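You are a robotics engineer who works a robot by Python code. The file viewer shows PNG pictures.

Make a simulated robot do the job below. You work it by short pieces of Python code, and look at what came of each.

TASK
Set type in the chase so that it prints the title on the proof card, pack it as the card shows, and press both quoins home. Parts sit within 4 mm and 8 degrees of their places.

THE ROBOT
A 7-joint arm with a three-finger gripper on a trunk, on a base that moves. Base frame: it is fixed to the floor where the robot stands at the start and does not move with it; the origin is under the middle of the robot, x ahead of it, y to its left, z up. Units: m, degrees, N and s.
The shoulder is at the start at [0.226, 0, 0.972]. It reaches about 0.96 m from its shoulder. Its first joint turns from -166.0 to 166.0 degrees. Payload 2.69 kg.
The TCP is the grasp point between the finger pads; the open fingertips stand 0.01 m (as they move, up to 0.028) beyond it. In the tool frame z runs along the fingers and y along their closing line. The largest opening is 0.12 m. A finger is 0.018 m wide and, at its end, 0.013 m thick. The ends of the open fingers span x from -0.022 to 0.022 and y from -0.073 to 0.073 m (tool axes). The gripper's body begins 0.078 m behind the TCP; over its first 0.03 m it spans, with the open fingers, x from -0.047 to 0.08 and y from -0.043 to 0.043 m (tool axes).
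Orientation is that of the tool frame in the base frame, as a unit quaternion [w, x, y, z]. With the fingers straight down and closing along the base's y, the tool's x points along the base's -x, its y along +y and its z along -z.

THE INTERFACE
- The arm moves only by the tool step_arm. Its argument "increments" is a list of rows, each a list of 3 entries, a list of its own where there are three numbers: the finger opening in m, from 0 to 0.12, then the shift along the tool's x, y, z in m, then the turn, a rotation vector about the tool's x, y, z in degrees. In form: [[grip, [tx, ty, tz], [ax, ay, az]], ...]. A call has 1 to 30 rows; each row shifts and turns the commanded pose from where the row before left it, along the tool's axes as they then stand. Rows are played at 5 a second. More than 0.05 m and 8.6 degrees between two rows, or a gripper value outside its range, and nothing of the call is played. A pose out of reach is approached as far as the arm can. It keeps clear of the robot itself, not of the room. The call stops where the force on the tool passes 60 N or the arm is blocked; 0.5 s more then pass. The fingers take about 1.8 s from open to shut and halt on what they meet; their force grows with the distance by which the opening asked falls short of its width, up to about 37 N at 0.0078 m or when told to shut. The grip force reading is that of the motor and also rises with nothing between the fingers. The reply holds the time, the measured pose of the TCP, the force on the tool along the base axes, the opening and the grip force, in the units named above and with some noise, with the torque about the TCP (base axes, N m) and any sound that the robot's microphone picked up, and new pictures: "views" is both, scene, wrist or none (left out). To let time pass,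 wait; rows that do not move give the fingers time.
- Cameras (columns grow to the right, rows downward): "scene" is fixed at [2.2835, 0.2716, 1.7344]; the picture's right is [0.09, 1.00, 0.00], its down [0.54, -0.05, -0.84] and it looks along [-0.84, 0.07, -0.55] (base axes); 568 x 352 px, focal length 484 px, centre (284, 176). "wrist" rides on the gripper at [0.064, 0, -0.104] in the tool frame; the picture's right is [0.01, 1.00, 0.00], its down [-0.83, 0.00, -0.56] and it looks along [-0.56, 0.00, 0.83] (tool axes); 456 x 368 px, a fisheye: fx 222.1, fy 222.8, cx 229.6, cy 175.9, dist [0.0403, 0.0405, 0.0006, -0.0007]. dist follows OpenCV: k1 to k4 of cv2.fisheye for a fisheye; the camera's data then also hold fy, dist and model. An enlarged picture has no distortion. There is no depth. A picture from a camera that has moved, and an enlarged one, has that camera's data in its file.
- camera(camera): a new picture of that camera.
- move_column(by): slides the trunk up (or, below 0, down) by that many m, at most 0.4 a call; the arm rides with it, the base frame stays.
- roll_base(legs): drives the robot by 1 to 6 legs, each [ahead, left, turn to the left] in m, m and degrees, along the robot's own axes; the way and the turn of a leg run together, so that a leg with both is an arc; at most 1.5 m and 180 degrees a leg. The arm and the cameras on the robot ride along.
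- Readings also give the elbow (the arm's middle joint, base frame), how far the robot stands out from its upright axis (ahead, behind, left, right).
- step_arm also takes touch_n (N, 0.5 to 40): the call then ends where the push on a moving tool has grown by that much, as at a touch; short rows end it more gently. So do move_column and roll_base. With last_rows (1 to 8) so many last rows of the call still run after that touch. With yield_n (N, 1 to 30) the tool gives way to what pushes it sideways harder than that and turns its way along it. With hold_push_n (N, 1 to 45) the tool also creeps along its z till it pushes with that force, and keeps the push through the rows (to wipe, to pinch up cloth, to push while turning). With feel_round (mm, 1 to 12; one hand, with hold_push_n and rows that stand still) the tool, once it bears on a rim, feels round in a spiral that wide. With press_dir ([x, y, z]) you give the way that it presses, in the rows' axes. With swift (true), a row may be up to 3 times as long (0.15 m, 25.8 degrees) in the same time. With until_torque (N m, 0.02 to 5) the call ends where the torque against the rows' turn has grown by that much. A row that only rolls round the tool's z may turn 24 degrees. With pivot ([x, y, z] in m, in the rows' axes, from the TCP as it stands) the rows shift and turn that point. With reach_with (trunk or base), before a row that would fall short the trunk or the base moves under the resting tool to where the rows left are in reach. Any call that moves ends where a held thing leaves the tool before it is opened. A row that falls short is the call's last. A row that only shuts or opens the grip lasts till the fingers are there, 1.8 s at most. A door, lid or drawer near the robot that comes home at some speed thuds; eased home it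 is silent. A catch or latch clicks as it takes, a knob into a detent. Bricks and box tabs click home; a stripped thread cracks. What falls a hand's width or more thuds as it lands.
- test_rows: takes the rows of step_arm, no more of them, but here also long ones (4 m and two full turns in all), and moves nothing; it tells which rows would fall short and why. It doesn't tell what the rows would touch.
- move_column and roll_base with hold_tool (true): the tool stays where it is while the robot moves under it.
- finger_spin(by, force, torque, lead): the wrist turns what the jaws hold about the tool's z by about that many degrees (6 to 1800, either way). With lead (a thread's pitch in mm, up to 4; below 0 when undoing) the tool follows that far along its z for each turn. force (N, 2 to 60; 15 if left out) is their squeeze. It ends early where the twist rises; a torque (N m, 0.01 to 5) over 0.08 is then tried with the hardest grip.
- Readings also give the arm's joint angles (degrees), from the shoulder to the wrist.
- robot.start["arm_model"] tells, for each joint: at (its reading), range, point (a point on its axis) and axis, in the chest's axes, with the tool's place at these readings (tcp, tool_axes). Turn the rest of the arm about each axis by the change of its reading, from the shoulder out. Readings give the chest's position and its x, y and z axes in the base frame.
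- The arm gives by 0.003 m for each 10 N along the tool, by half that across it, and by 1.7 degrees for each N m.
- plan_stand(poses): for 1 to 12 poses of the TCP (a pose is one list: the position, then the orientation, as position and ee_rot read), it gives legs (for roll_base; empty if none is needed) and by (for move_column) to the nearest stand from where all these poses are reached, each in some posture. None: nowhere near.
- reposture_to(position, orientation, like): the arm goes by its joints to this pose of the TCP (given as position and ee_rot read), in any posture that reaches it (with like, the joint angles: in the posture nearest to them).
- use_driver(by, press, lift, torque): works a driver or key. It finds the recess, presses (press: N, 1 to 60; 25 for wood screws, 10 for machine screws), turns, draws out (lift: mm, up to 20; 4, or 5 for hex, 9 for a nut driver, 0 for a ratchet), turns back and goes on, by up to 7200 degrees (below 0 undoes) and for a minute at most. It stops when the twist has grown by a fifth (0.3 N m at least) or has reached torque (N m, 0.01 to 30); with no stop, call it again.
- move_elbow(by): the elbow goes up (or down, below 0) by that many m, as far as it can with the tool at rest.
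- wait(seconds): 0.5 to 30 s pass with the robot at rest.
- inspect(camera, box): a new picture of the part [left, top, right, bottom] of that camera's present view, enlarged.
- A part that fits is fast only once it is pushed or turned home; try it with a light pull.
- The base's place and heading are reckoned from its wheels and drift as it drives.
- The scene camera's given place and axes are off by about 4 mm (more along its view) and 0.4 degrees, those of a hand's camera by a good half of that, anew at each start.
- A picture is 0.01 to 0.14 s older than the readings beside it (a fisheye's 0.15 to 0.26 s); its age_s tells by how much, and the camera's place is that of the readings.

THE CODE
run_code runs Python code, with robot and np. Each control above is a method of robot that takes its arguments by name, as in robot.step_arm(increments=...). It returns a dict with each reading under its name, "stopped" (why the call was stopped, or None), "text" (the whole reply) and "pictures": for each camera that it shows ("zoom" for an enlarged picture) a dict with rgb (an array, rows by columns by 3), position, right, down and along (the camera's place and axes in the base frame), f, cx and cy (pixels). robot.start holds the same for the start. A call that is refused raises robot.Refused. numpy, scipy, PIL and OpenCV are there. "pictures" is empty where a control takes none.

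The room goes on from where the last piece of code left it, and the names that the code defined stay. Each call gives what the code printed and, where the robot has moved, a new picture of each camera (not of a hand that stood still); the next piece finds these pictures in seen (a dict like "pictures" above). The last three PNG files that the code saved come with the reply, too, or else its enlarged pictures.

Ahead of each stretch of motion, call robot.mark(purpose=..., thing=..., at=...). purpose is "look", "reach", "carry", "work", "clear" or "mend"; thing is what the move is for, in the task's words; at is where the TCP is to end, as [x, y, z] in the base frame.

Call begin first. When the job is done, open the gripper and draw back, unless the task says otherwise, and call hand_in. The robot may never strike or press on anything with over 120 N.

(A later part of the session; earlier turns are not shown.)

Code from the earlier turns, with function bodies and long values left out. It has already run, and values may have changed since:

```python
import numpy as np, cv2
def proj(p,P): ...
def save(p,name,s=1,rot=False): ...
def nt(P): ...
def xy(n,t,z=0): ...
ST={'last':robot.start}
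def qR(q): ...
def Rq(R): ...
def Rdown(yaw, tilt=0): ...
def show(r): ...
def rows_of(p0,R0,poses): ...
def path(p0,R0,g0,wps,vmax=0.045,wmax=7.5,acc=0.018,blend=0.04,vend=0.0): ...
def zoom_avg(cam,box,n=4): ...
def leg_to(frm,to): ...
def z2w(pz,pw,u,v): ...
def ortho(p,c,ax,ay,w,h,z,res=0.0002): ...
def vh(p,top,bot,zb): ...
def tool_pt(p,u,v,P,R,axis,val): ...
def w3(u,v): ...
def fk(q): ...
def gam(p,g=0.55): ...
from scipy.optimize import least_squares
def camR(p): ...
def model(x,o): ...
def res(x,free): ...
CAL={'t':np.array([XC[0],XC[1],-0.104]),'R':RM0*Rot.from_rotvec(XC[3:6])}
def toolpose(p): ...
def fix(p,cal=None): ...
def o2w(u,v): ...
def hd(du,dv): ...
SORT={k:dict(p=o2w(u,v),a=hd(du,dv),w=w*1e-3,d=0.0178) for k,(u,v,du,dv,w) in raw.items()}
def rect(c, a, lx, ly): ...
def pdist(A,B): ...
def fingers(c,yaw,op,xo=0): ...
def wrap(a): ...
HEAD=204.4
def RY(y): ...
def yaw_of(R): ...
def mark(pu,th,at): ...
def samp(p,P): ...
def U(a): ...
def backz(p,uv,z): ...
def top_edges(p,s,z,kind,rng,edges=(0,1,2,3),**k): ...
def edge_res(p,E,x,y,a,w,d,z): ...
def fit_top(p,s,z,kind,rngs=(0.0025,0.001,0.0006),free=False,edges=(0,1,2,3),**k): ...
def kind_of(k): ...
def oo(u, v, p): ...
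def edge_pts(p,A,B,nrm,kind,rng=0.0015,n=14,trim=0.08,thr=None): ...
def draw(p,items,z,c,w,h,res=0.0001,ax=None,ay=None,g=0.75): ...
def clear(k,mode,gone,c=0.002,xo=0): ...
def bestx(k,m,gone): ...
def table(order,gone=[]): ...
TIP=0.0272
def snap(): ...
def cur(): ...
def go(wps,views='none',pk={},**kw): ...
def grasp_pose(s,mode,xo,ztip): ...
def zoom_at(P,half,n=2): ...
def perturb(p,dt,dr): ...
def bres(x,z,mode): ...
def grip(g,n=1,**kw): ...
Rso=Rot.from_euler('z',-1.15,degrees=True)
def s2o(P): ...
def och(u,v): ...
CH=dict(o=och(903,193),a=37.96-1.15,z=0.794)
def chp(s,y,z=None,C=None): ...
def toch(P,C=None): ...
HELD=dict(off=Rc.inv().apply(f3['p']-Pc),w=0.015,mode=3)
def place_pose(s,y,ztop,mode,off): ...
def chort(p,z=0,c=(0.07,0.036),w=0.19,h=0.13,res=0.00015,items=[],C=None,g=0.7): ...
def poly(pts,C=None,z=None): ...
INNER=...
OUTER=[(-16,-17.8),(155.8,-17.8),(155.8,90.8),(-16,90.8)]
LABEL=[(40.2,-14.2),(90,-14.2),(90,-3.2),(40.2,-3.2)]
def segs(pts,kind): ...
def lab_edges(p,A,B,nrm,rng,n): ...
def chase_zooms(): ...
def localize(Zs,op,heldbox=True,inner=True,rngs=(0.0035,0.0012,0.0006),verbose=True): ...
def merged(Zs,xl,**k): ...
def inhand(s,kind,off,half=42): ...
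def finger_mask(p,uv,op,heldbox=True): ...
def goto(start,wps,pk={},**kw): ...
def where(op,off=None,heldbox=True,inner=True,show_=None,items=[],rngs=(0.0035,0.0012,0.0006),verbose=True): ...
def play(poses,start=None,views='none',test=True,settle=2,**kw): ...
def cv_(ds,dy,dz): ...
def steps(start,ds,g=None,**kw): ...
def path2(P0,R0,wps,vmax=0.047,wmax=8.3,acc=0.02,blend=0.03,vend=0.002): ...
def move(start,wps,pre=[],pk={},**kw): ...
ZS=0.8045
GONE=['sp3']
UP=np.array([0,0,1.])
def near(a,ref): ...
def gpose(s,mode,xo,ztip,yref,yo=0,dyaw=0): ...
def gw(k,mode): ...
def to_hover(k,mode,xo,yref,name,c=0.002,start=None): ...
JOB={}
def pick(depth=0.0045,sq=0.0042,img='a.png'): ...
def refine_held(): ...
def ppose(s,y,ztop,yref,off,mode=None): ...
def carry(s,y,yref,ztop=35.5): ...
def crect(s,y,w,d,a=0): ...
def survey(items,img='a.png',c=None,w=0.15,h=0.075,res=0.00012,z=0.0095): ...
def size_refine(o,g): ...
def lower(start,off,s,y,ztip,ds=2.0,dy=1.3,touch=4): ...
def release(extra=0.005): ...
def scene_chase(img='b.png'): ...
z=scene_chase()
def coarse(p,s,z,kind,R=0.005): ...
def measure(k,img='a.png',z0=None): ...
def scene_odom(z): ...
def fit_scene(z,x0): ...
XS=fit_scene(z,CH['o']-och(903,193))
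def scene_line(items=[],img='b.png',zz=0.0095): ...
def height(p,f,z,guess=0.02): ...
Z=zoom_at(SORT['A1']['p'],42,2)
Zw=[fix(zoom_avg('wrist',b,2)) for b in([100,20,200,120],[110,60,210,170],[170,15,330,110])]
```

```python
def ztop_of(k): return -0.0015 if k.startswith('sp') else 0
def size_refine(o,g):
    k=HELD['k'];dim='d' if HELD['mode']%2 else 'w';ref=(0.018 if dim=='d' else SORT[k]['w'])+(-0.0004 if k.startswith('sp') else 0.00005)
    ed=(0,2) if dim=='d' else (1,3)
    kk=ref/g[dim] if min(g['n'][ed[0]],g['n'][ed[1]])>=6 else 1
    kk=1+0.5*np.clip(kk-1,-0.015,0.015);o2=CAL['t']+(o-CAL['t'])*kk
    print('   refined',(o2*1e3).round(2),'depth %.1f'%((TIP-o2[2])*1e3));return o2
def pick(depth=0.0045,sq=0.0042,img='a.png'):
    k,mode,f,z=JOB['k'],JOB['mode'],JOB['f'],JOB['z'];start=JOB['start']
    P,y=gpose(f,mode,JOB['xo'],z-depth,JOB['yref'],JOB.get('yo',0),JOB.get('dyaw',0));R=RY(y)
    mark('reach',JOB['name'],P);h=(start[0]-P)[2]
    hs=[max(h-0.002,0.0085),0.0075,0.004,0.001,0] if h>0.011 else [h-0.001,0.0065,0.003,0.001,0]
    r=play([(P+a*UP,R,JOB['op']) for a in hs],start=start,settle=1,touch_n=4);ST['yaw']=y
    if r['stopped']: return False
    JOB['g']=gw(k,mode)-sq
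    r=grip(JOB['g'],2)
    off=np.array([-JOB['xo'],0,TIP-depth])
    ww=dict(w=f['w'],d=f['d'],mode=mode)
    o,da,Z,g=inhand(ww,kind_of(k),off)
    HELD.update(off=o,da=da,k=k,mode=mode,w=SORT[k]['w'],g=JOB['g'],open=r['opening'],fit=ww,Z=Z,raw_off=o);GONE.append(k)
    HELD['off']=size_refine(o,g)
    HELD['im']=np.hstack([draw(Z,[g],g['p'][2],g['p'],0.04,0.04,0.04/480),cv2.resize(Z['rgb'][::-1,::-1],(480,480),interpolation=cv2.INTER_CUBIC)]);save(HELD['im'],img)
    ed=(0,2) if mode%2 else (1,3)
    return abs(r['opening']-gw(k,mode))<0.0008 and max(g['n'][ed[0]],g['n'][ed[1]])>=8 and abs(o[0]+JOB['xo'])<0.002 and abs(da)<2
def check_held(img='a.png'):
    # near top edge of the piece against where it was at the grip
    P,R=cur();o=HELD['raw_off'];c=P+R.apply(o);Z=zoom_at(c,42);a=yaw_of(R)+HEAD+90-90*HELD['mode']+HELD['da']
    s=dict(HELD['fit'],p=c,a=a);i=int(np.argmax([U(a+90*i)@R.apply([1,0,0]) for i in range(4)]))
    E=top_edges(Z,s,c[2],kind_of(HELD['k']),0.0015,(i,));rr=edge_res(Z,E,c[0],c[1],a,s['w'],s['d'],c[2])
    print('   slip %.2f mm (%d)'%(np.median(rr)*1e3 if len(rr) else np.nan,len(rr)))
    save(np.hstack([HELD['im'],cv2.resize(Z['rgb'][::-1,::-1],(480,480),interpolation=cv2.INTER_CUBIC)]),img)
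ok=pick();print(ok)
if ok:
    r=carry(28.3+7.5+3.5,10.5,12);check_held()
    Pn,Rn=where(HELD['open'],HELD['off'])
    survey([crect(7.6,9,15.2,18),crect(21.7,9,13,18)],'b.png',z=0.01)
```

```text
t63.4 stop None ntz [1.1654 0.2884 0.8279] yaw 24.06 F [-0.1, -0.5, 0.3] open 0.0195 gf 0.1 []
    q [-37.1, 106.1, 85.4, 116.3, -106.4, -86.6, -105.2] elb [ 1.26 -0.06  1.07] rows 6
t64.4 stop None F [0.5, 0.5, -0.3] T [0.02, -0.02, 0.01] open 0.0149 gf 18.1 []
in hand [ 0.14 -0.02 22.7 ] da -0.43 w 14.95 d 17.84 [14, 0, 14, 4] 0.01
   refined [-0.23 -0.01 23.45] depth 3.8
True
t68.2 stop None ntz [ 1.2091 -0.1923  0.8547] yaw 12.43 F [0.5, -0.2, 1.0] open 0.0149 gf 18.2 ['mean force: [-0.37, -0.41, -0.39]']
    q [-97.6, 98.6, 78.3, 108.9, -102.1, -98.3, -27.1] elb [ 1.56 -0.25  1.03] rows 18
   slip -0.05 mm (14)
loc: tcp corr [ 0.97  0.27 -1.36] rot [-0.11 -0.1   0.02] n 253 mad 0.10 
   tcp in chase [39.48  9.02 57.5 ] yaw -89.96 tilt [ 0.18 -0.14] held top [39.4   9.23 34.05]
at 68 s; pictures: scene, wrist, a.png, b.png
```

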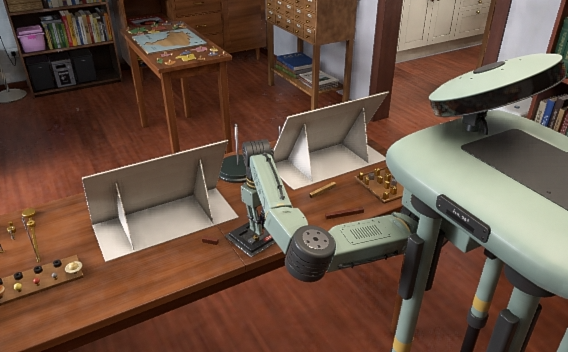

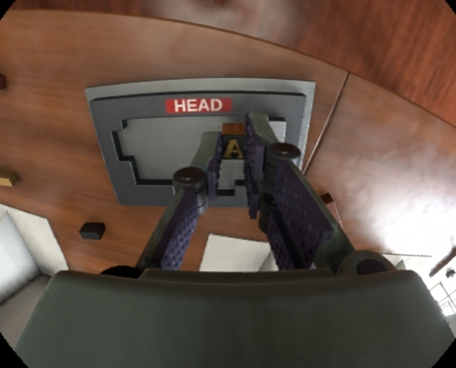

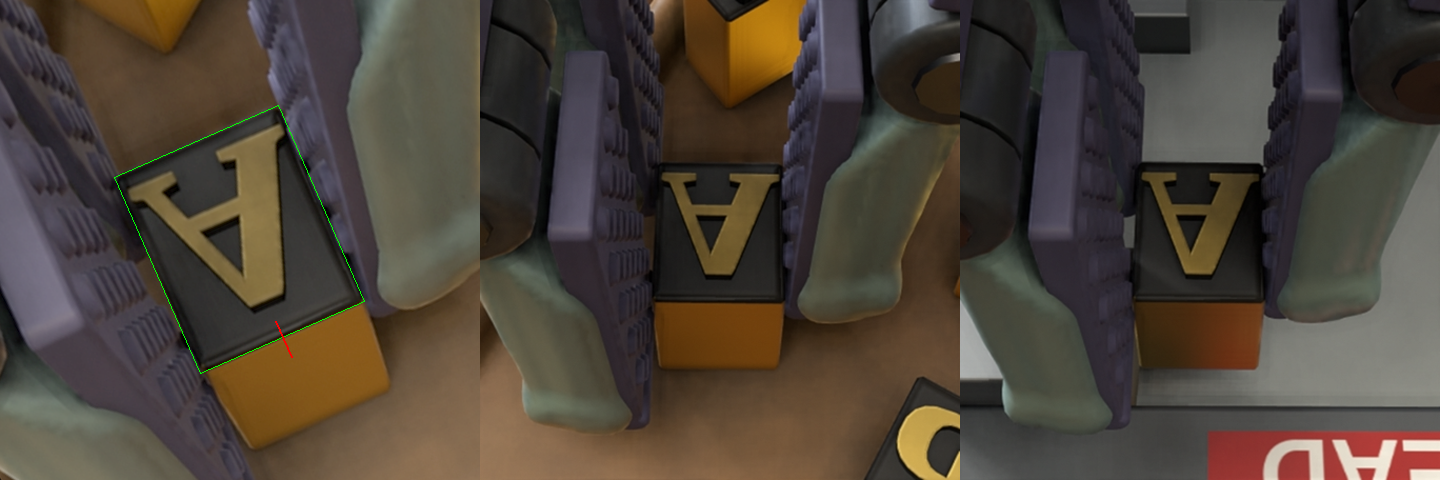

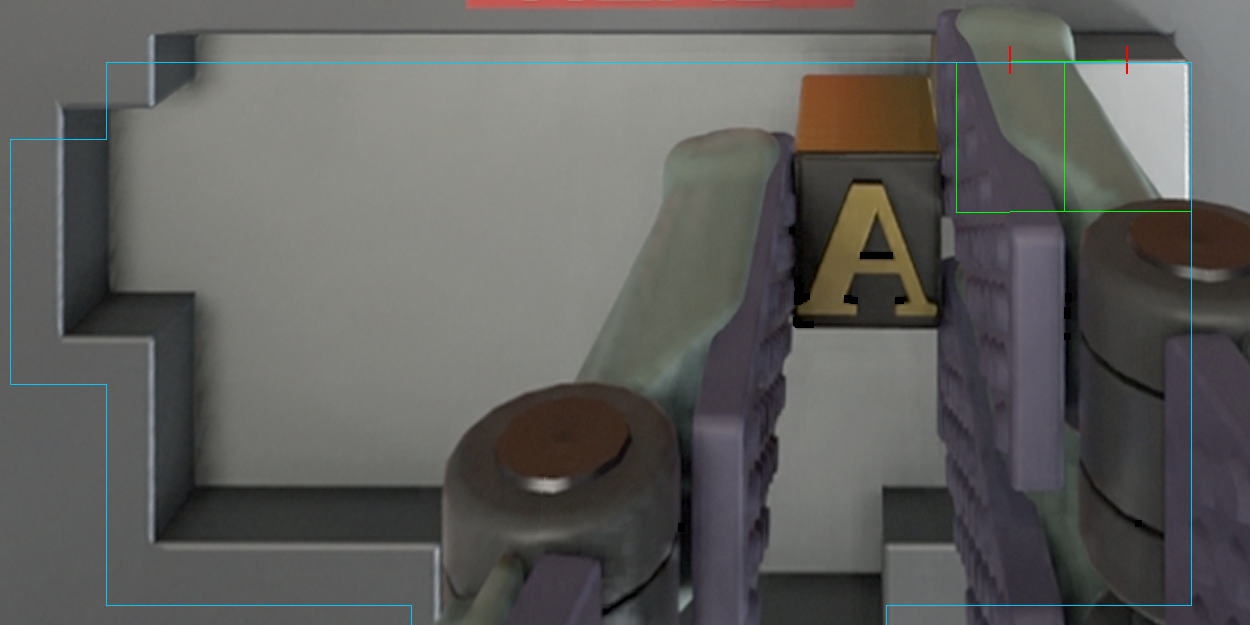

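```python
def size_refine(o,g):
    dim='d' if HELD['mode']%2 else 'w';ed=(0,2) if dim=='d' else (1,3);f=JOB['f']
    kk=f[dim]/g[dim] if min(g['n'][ed[0]],g['n'][ed[1]],f['n'][ed[0]],f['n'][ed[1]])>=6 else 1
    kk=1+0.4*np.clip(kk-1,-0.015,0.015);o2=CAL['t']+(o-CAL['t'])*kk
    print('   refined',(o2*1e3).round(2),'depth %.1f'%((TIP-o2[2])*1e3));return o2
def lower(start,off,s,y,ztip,ds=2.0,dy=1.0,touch=4):
    ztop=ztip+(TIP-off[2])*1e3;yref=ST['yaw']
    Pa,yw=ppose(s+ds,y+dy,ztop,yref,off);Pb,_=ppose(s,y,ztop,yref,off);R=RY(yw);g=HELD['g']
    h=(start[0]-Pa)[2];hs=[h-0.002]+list(np.linspace(h-0.006,0.003,int(np.ceil((h-0.009)/0.005))+1))+[0.0006]
    n=max(2,int(np.ceil(abs(ds)/2)))
    poses=[(Pa+a*UP,R,g) for a in hs]+[(Pa+(Pb-Pa)*(1-(1-(i+1)/n)**1.5),R,g) for i in range(n)]
    mark('carry',JOB['name'],Pb)
    r=play(poses,start=start,settle=2,touch_n=touch);ST['yaw']=yw;return r
off=np.array([0.0,0,0.0229])
r=lower((Pn,Rn),off,35.6,9.5,12.4,ds=5.4)
Pn,Rn=where(HELD['open'],off)
Z=zoom_at(Pn+Rn.apply(off),60);save(Z,'b.png',1.5,True)
```

```text
t70.5 stop None ntz [ 1.2095 -0.1953  0.8365] yaw 12.51 F [-0.7, 0.0, -0.2] open 0.0149 gf 18.2 ['mean force: [-1.27, -0.48, -0.61]']
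    q [-98.0, 97.5, 80.2, 109.4, -100.4, -96.7, -26.8] elb [ 1.57 -0.25  1.02] rows 10
loc: tcp corr [0.49 0.12 0.62] rot [-0.2   0.08  0.  ] n 252 mad 0.14 
   tcp in chase [35.94  9.1  41.36] yaw -89.90 tilt [ 0.05 -0.13] held top [35.89  9.12 18.46]
at 71 s; pictures: scene, wrist, b.png
```

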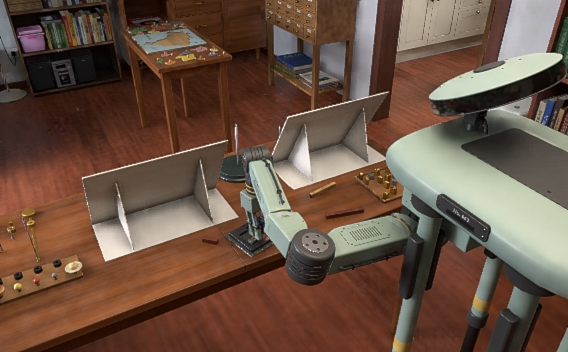

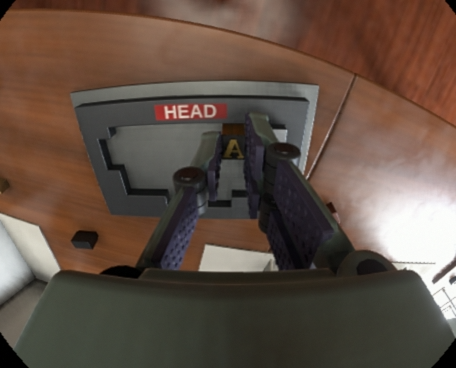

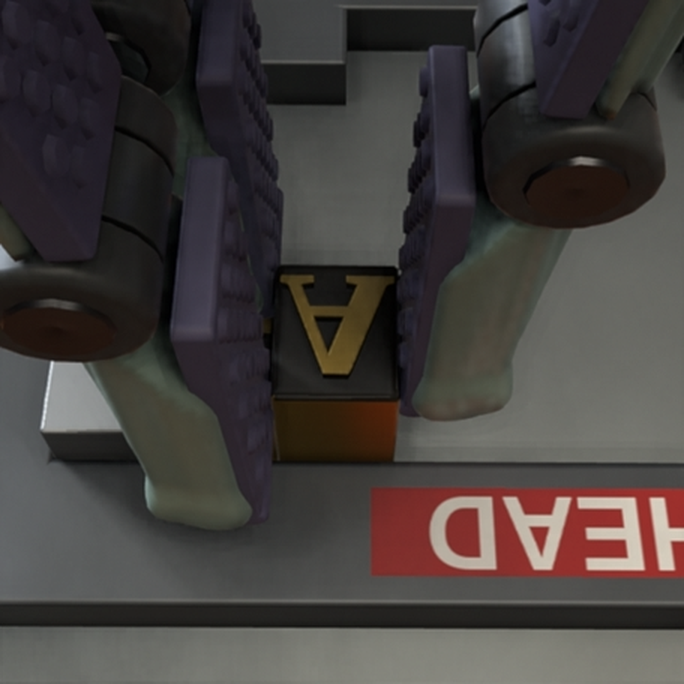

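```python
def release(start,d=(0,0,0),extra=0.005):
    P,R=start;mark('clear',JOB['name'],P+0.04*UP);P1=P+cv_(*d)
    poses=([(P1,R,HELD['g'])] if np.abs(d).max()>0.25 else [])+[(P1,R,HELD['open']+extra)]
    return play(poses,start=start,settle=0,test=False)
r=release((Pn,Rn),(0.2,0.5,-1.6))
r=to_hover('N',3,-0.003,-176,'letter N',c=0.0016)
f=measure('N')
p=scene_line([crect(7.6,9,15.2,18),crect(21.7,9,13,18),crect(35.8,9,15,18)],zz=0.01)
```

```text
t71.5 stop None ntz [ 1.2081 -0.1944  0.8369] yaw 12.40 F [0.6, 1.1, 4.9] open 0.0197 gf 0.3 []
    q [-97.9, 97.5, 80.2, 109.2, -100.4, -96.8, -26.7] elb [ 1.56 -0.25  1.02] rows 2
t77.6 stop None ntz [1.2301 0.4186 0.844 ] yaw -176.14 F [0.6, 0.1, 0.1] open 0.0197 gf 0.2 ['mean force: [-0.11, 0.14, -0.08]']
    q [-14.5, 96.4, 78.0, 111.4, -100.1, -98.7, 76.2] elb [1.21 0.06 1.02] rows 30
meas N shift [-0.87 -1.8 ] da 0.05 w14.94 d17.93 [14, 14, 14, 14] z map 0.8057 (15, sd 0.0008) size 0.8050; tips above top 11.3 ['N', 'A2', 'P', 'D', 'T', 'A3', 'U']
   clearance [1.1, 3.1, 6.7]
at 78 s; pictures: scene, wrist, a.png, b.png
```

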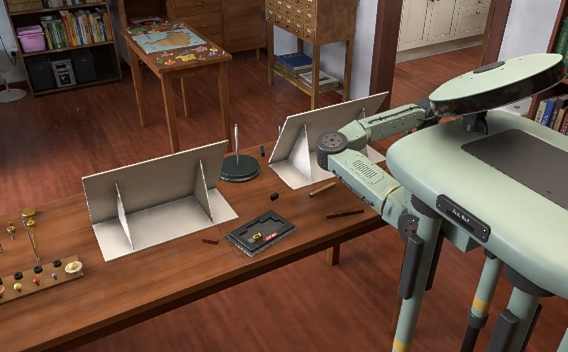

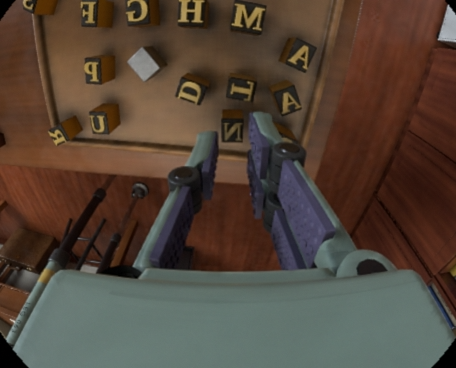

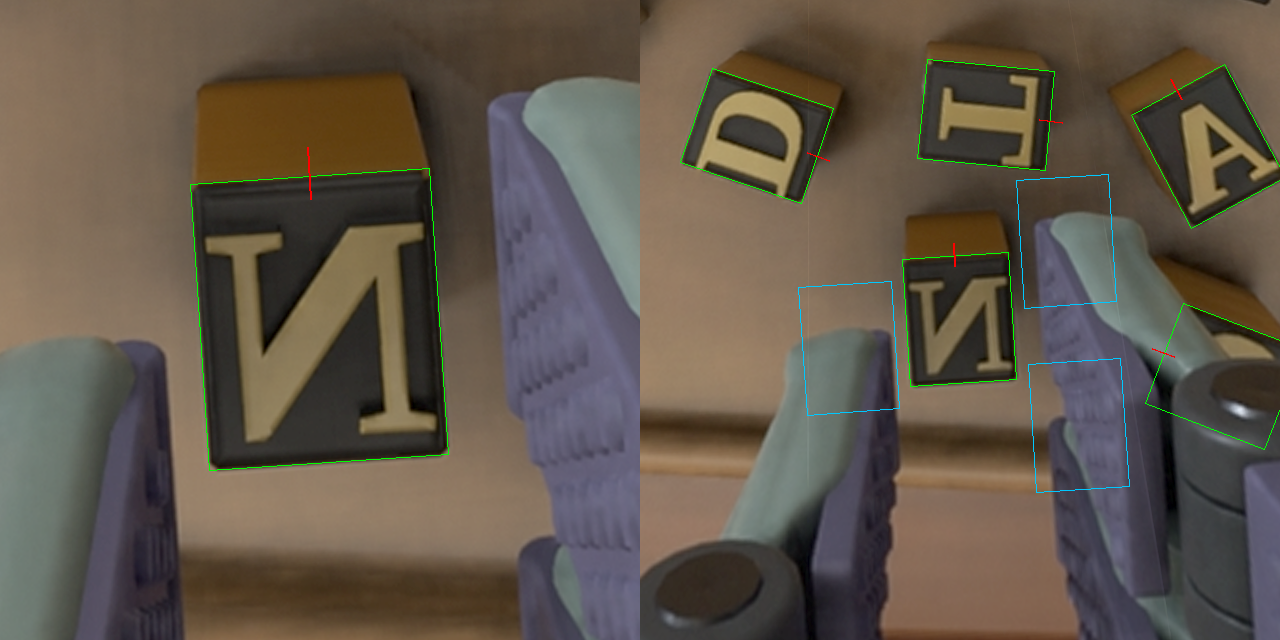

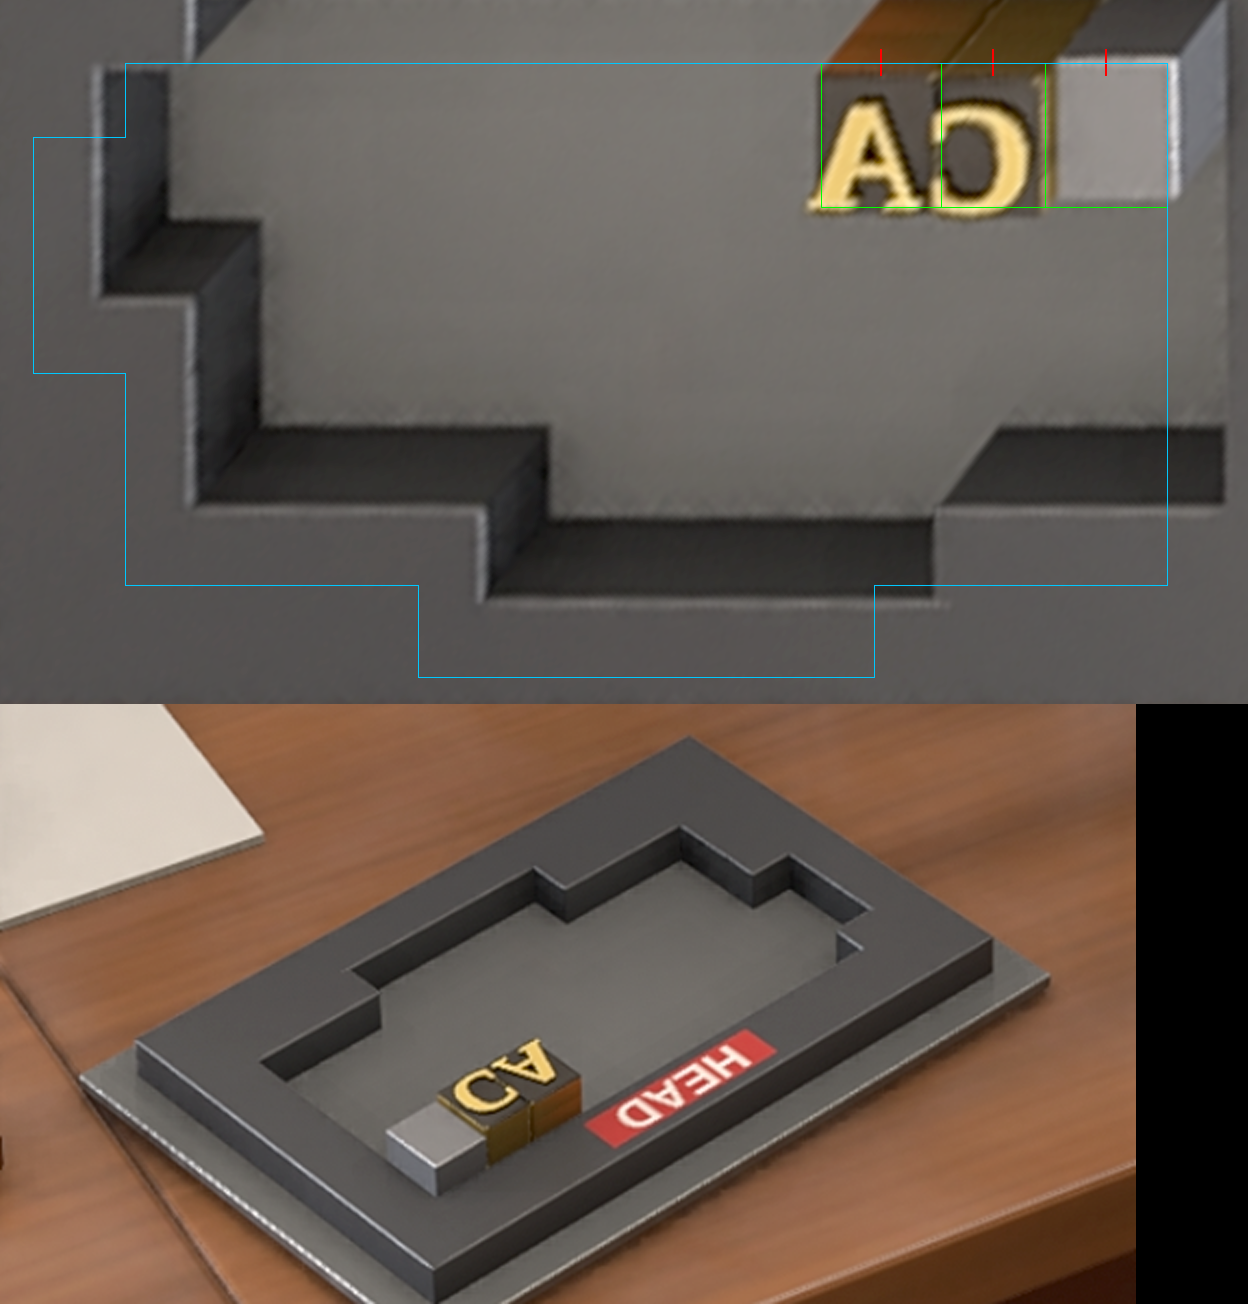

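```python
def closer(h=0.0032):
    f,z=JOB['f'],JOB['z'];P,y=gpose(f,JOB['mode'],JOB['xo'],z+h,JOB['yref'],JOB.get('yo',0),JOB.get('dyaw',0));R=RY(y)
    mark('reach',JOB['name'],P-(h+0.0045)*UP);d=(JOB['start'][0]-P)[2]
    return play([(P+a*d*UP,R,JOB['op']) for a in(0.65,0.2,0)],start=JOB['start'],settle=2,touch_n=4)
JOB['xo']=-0.0032
r=closer();f=measure('N')
P,R=JOB['start'];print('sort in tool',(R.inv().apply(f['p']-P)*1e3).round(2),'yaw',yaw_of(R),wrap(f['a']+180-HEAD))
```

```text
t78.8 stop None ntz [1.229  0.4189 0.8343] yaw -176.24 F [-0.4, -0.6, -0.3] open 0.0197 gf 0.0 ['mean force: [0.01, 0.14, 0.18]']
    q [-14.7, 95.6, 78.8, 111.6, -99.2, -98.2, 76.4] elb [1.2  0.06 1.01] rows 5
meas N shift [ 0.49 -0.29] da -0.11 w14.95 d17.93 [14, 14, 14, 14] z map 0.8049 (12, sd 0.0005) size 0.8040; tips above top 2.5 ['N', 'A2', 'P', 'D', 'A3', 'U']
   clearance [1.4, 3.1, 6.8]
sort in tool [ 2.5   0.57 29.76] yaw -176.23601220291619 -176.38250275415405
at 79 s; pictures: scene, wrist, a.png
```

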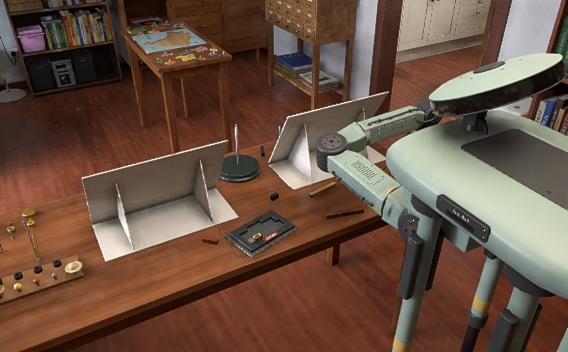

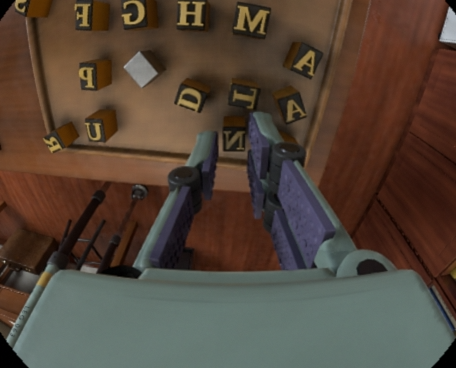

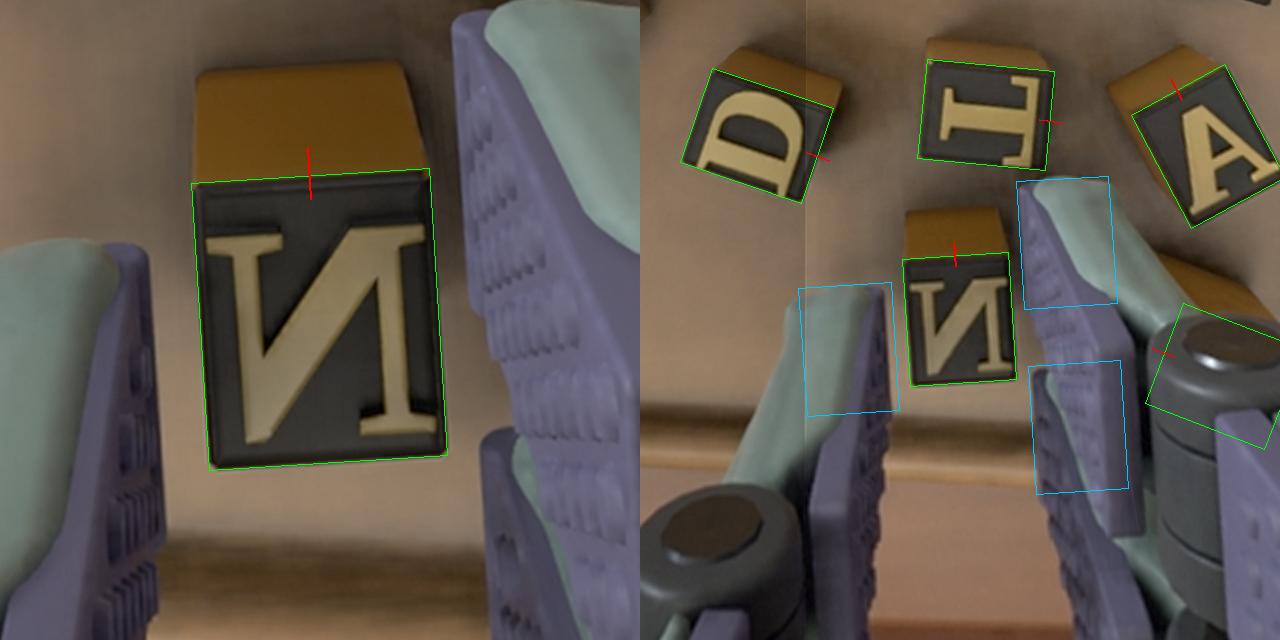

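```python
def pick(depth=0.0045,sq=0.0042,img='a.png'):
    k,mode,f,z=JOB['k'],JOB['mode'],JOB['f'],JOB['z'];start=JOB['start']
    P,y=gpose(f,mode,JOB['xo'],z-depth,JOB['yref'],JOB.get('yo',0),JOB.get('dyaw',0));R=RY(y)
    mark('reach',JOB['name'],P);h=(start[0]-P)[2]
    hs=[h-0.003,0.0085,0.0045,0.001,0] if h>0.0125 else [h-0.0007,h*0.6,h*0.25,0]
    r=play([(P+a*UP,R,JOB['op']) for a in hs],start=start,settle=1,touch_n=4);ST['yaw']=y
    if r['stopped']: return False
    JOB['g']=gw(k,mode)-sq
    r=grip(JOB['g'],2)
    off=np.array([-JOB['xo'],0,TIP-depth])
    ww=dict(w=f['w'],d=f['d'],mode=mode)
    o,da,Z,g=inhand(ww,kind_of(k),off)
    HELD.update(off=o,da=da,k=k,mode=mode,w=SORT[k]['w'],g=JOB['g'],open=r['opening'],fit=ww,Z=Z,raw_off=o);GONE.append(k)
    HELD['off']=size_refine(o,g)
    HELD['im']=np.hstack([draw(Z,[g],g['p'][2],g['p'],0.04,0.04,0.04/480),cv2.resize(Z['rgb'][::-1,::-1],(480,480),interpolation=cv2.INTER_CUBIC)]);save(HELD['im'],img)
    ed=(0,2) if mode%2 else (1,3)
    return abs(r['opening']-gw(k,mode))<0.0008 and max(g['n'][ed[0]],g['n'][ed[1]])>=8 and abs(o[0]+JOB['xo'])<0.002 and abs(da)<2
L1=[('sp',15.2),('C',13),('A',15),('N',15),('T',14),('O',15),('S',11),('sp',15.2)]
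L2=[('D',14),('A',15),('sp',15.2),('S',11),('E',13),('R',15),('R',15),('A',15)]
def cen(L,i): return 0.1+sum(w for _,w in L[:i])+L[i][1]/2
def line_items(L,n,y=9): return [crect(cen(L,i),y,L[i][1],18) for i in range(n)]
ok=pick();print(ok)
if ok:
    r=carry(cen(L1,3)+3,10.7,12);check_held()
    Pn,Rn=where(HELD['open'],HELD['off'])
    survey(line_items(L1,3),'b.png',z=0.01)
```

```text
t80.0 stop None ntz [1.2303 0.4185 0.8274] yaw -176.59 F [0.7, 0.3, 0.2] open 0.0197 gf 0.1 []
    q [-14.4, 94.9, 79.5, 111.5, -98.7, -98.1, 76.9] elb [1.2  0.06 1.01] rows 5
t81.0 stop None F [-0.4, -0.1, 0.2] T [0.01, -0.01, -0.04] open 0.0153 gf 18.6 []
in hand [ 3.1  -0.64 22.7 ] da 0.64 w 16.18 d 18.00 [14, 1, 13, 3] 0.0
   refined [ 3.19 -0.64 22.52] depth 4.7
True
t87.7 stop None ntz [ 1.2004 -0.1809  0.8562] yaw 12.25 F [0.4, -0.3, -0.8] open 0.0153 gf 18.6 ['mean force: [0.12, -0.09, -0.94]']
    q [-97.2, 105.7, 82.8, 109.1, -107.1, -91.3, -27.1] elb [ 1.56 -0.24  1.07] rows 31
   slip 0.05 mm (14)
loc: tcp corr [ 1.9  -0.02 -0.44] rot [-0.32 -0.44 -0.  ] n 263 mad 0.11 
   tcp in chase [53.4  14.78 59.95] yaw -90.17 tilt [ 0.29 -0.4 ] held top [53.84 11.59 37.43]
at 88 s; pictures: scene, wrist, a.png, b.png
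```

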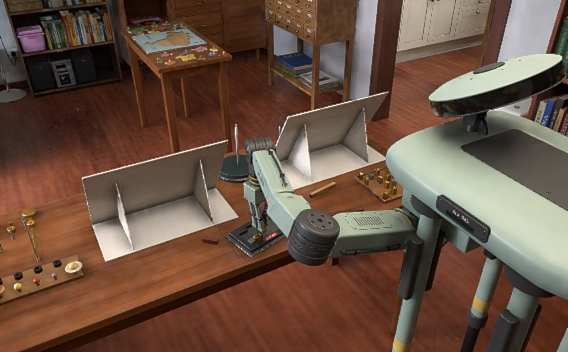

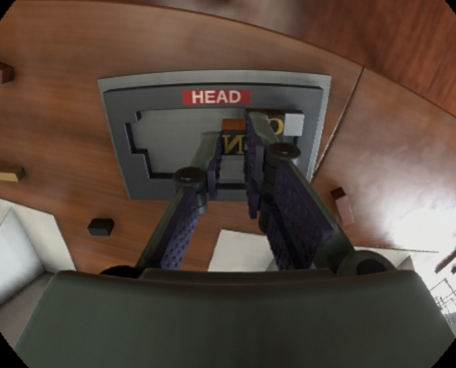

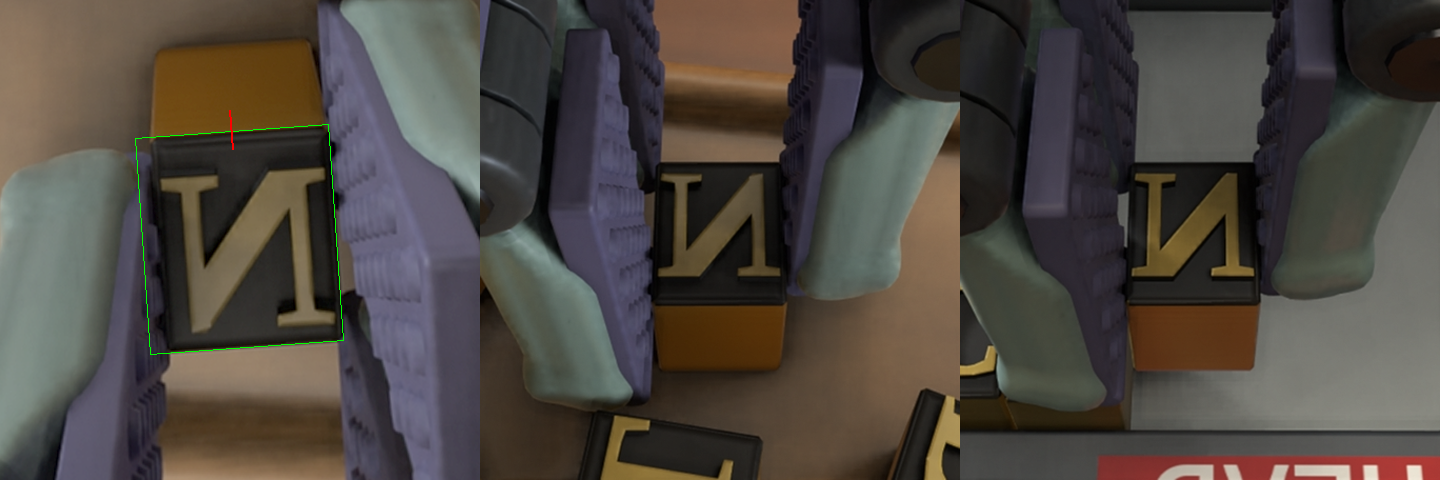

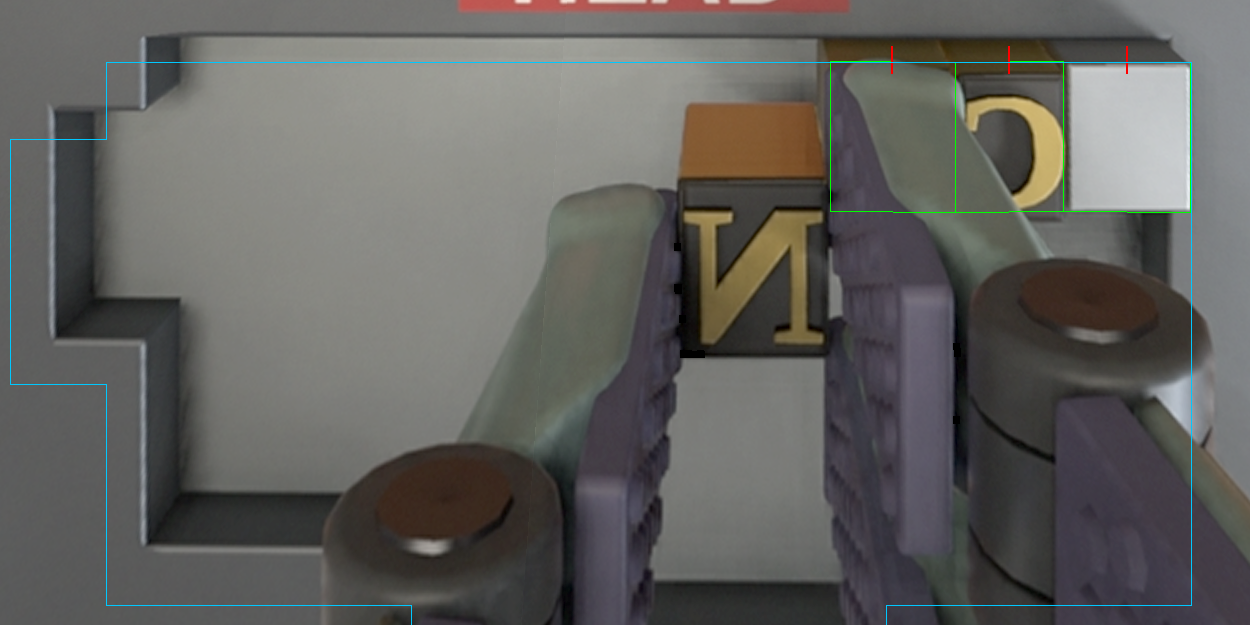

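```python
def size_refine(o,g):
    dim='d' if HELD['mode']%2 else 'w';ed=(0,2) if dim=='d' else (1,3);f=JOB['f']
    kk=f[dim]/g[dim] if min(g['n'][ed[0]],g['n'][ed[1]],f['n'][ed[0]],f['n'][ed[1]])>=6 else 1
    kk=1+0.4*np.clip(kk-1,-0.015,0.015);o2=CAL['t']+(o-CAL['t'])*kk;o2[1]=0
    print('   refined',(o2*1e3).round(2),'depth %.1f'%((TIP-o2[2])*1e3));return o2
HELD['off'][1]=0;off=HELD['off']
r=lower((Pn,Rn),off,cen(L1,3)-0.2,9.8,12.8,ds=3.0)
Pn,Rn=where(HELD['open'],off)
Z1=zoom_at(Pn+Rn.apply(off),60)
s1=robot.inspect(camera='scene',box=[228,212,288,252])['pictures']['zoom']
save(Z1,'a.png',1.5,True);save(gam(s1,.7),'b.png',2)
```

```text
t89.8 stop stopped in row 8: the force on the tool changed by as much as was asked; the commanded pose now lies on the row's line, as far along as the tool got ntz [ 1.2008 -0.1801  0.8369] yaw 12.74 F [0.8, -0.8, 3.1] open 0.0153 gf 19.0 []
    q [-97.1, 104.1, 84.4, 109.8, -105.5, -90.5, -27.9] elb [ 1.56 -0.24  1.06] rows 10
loc: tcp corr [ 0.31 -0.35 -0.52] rot [-0.09 -0.02  0.02] n 236 mad 0.11 
   tcp in chase [52.5  13.82 40.61] yaw -89.65 tilt [-0.05  0.26] held top [52.61 10.58 18.09]
at 90 s; pictures: scene, wrist, a.png, b.png
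```

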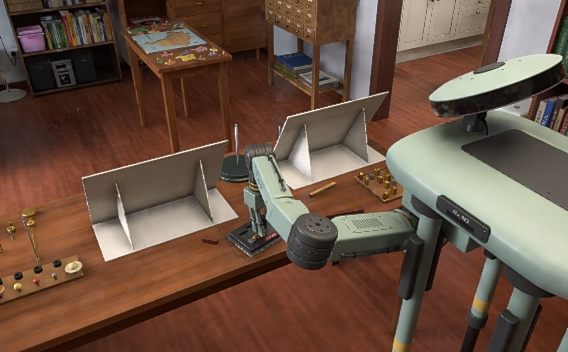

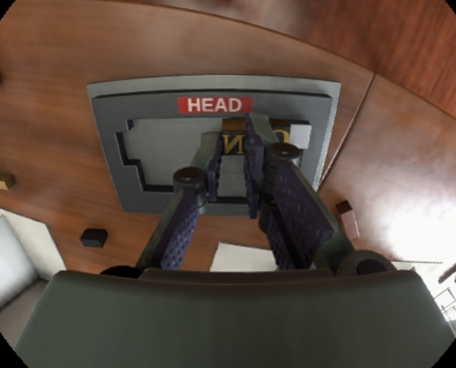

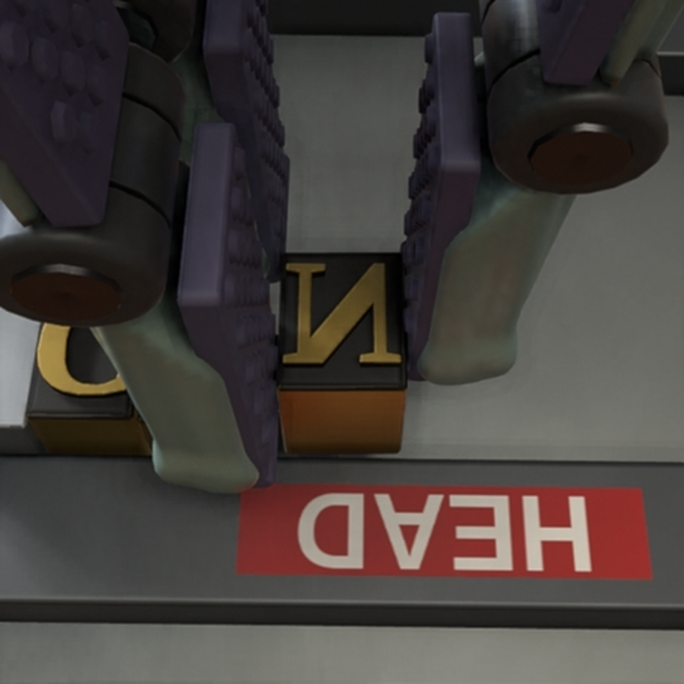

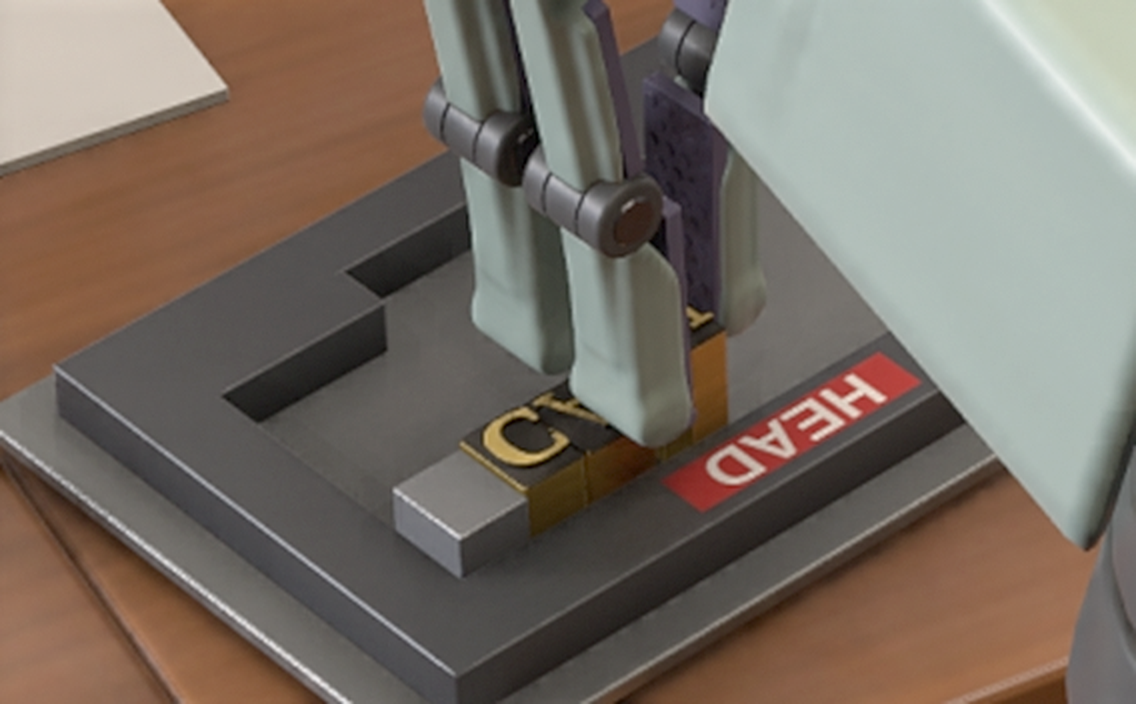

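```python
mark('carry','letter N',Pn+cv_(-1.9,-0.6,1.2))
r=steps((Pn,Rn),[(0,0,1.5),(-1.2,-0.4,0),(-0.8,-0.3,0)],touch_n=4)
Pn,Rn=where(HELD['open'],off)
if r['stopped'] is None and toch(Pn)[0]<0.0517:
    r=release((Pn,Rn))
    r=to_hover('T',1,0.002,-95,'letter T')
    f=measure('T')
    p=scene_line(line_items(L1,4),zz=0.01)
```

```text
t91.0 stop None ntz [ 1.2013 -0.1814  0.8371] yaw 12.75 F [-1.4, 0.8, 2.7] open 0.0153 gf 18.3 ['mean force: [-0.89, 0.57, 3.1]']
    q [-97.3, 104.0, 84.3, 109.9, -105.5, -90.4, -27.7] elb [ 1.56 -0.24  1.06] rows 5
loc: tcp corr [ 1.49 -0.89  0.3 ] rot [-0.39 -0.25 -0.02] n 236 mad 0.09 
   tcp in chase [52.26 13.16 41.58] yaw -89.69 tilt [ 0.1  -0.03] held top [52.24  9.95 19.07]
at 91 s; pictures: scene, wrist, 338_zoom.png, 339_zoom.png
```

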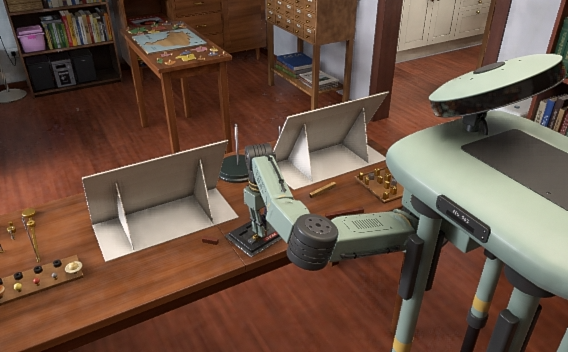

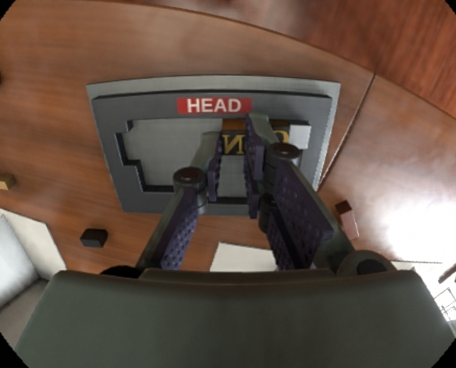

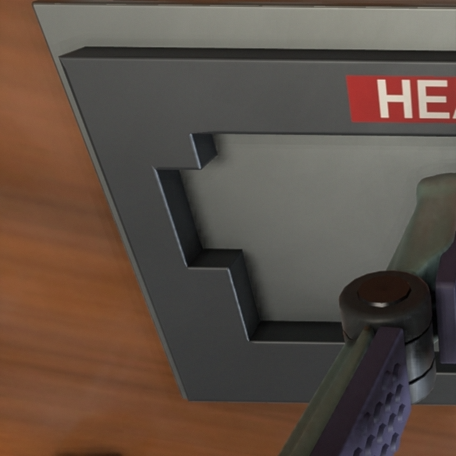

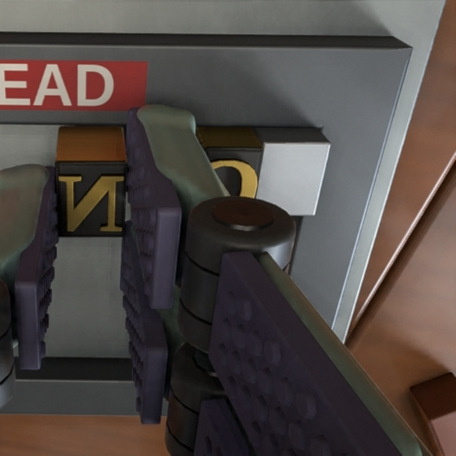

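```python
mark('carry','letter N',Pn+cv_(-1.5,0,1.2))
r=steps((Pn,Rn),[(0.3,0,2.5),(-0.5,0,0),(-0.7,0,0)],touch_n=4)
Pn,Rn=where(HELD['open'],off)
Z1=zoom_at(Pn+Rn.apply(off),60)
s1=robot.inspect(camera='scene',box=[228,212,288,252])['pictures']['zoom']
save(Z1,'a.png',1.5,True);save(gam(s1,.7),'b.png',2)
```

```text
t92.2 stop None ntz [ 1.202  -0.1815  0.8381] yaw 12.82 F [0.2, -0.3, -0.6] open 0.0153 gf 19.0 ['mean force: [-0.18, 0.41, -1.09]']
    q [-97.5, 104.0, 84.1, 109.7, -105.6, -90.6, -27.5] elb [ 1.56 -0.24  1.06] rows 5
loc: tcp corr [-0.2  -0.34 -0.76] rot [-0.08 -0.04 -0.05] n 236 mad 0.13 
   tcp in chase [50.32 12.99 41.55] yaw -89.65 tilt [-0.17  0.34] held top [50.48  9.77 19.03]
at 92 s; pictures: scene, wrist, a.png, b.png
```

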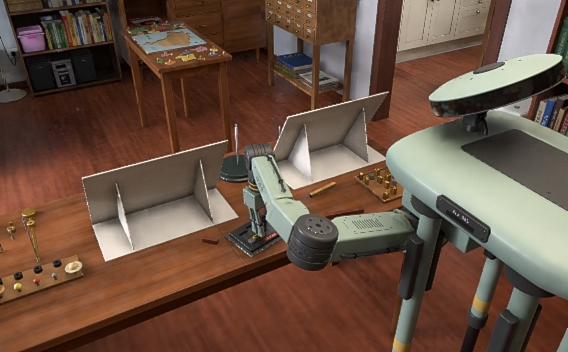

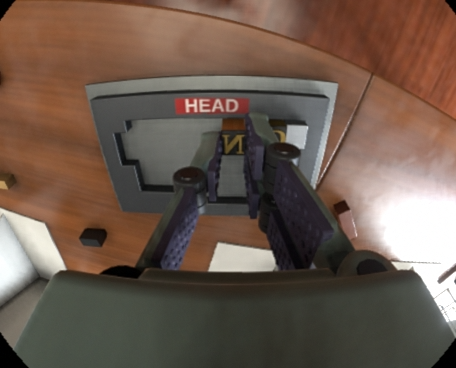

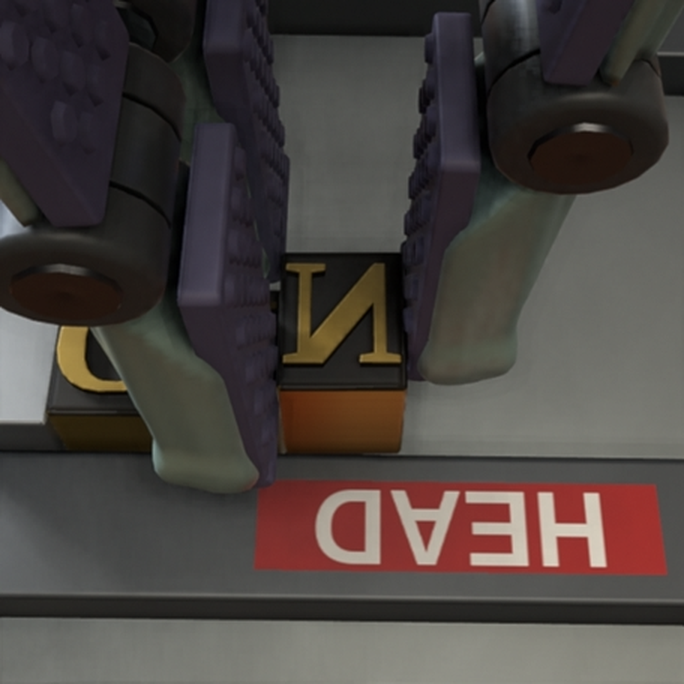

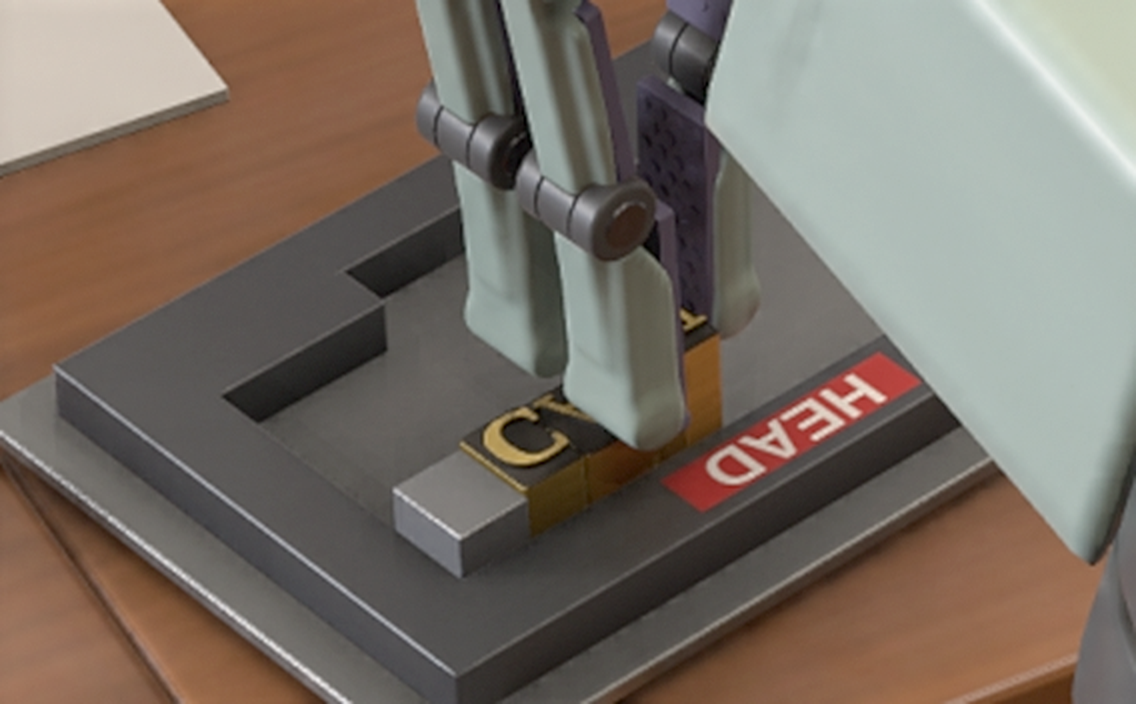

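```python
r=release((Pn,Rn))
r=to_hover('T',1,0.002,-95,'letter T')
f=measure('T')
p=scene_line(line_items(L1,4),zz=0.01)
```

```text
t92.8 stop None ntz [ 1.202  -0.1814  0.8382] yaw 12.81 F [0.0, 0.3, -0.9] open 0.0205 gf 0.2 ['mean force: [0.13, 0.37, -0.22]']
    q [-97.4, 104.0, 84.1, 109.7, -105.6, -90.6, -27.5] elb [ 1.56 -0.24  1.06] rows 1
t97.1 stop None ntz [1.2001 0.422  0.8422] yaw -95.66 F [0.3, 0.4, -0.3] open 0.0184 gf 0.1 ['mean force: [-0.23, -0.27, 0.09]']
    q [-15.1, 104.2, 84.6, 105.9, -105.2, -91.4, 2.5] elb [1.21 0.06 1.06] rows 21
meas T shift [-0.07 -0.32] da -0.17 w13.95 d17.87 [14, 6, 14, 14] z map 0.8043 (4, sd 0.0006) size 0.8033; tips above top 11.1 ['T', 'B', 'R1', 'G', 'H']
   clearance [3.2, 6.2, 9.6]
at 97 s; pictures: scene, wrist, a.png, b.png
```

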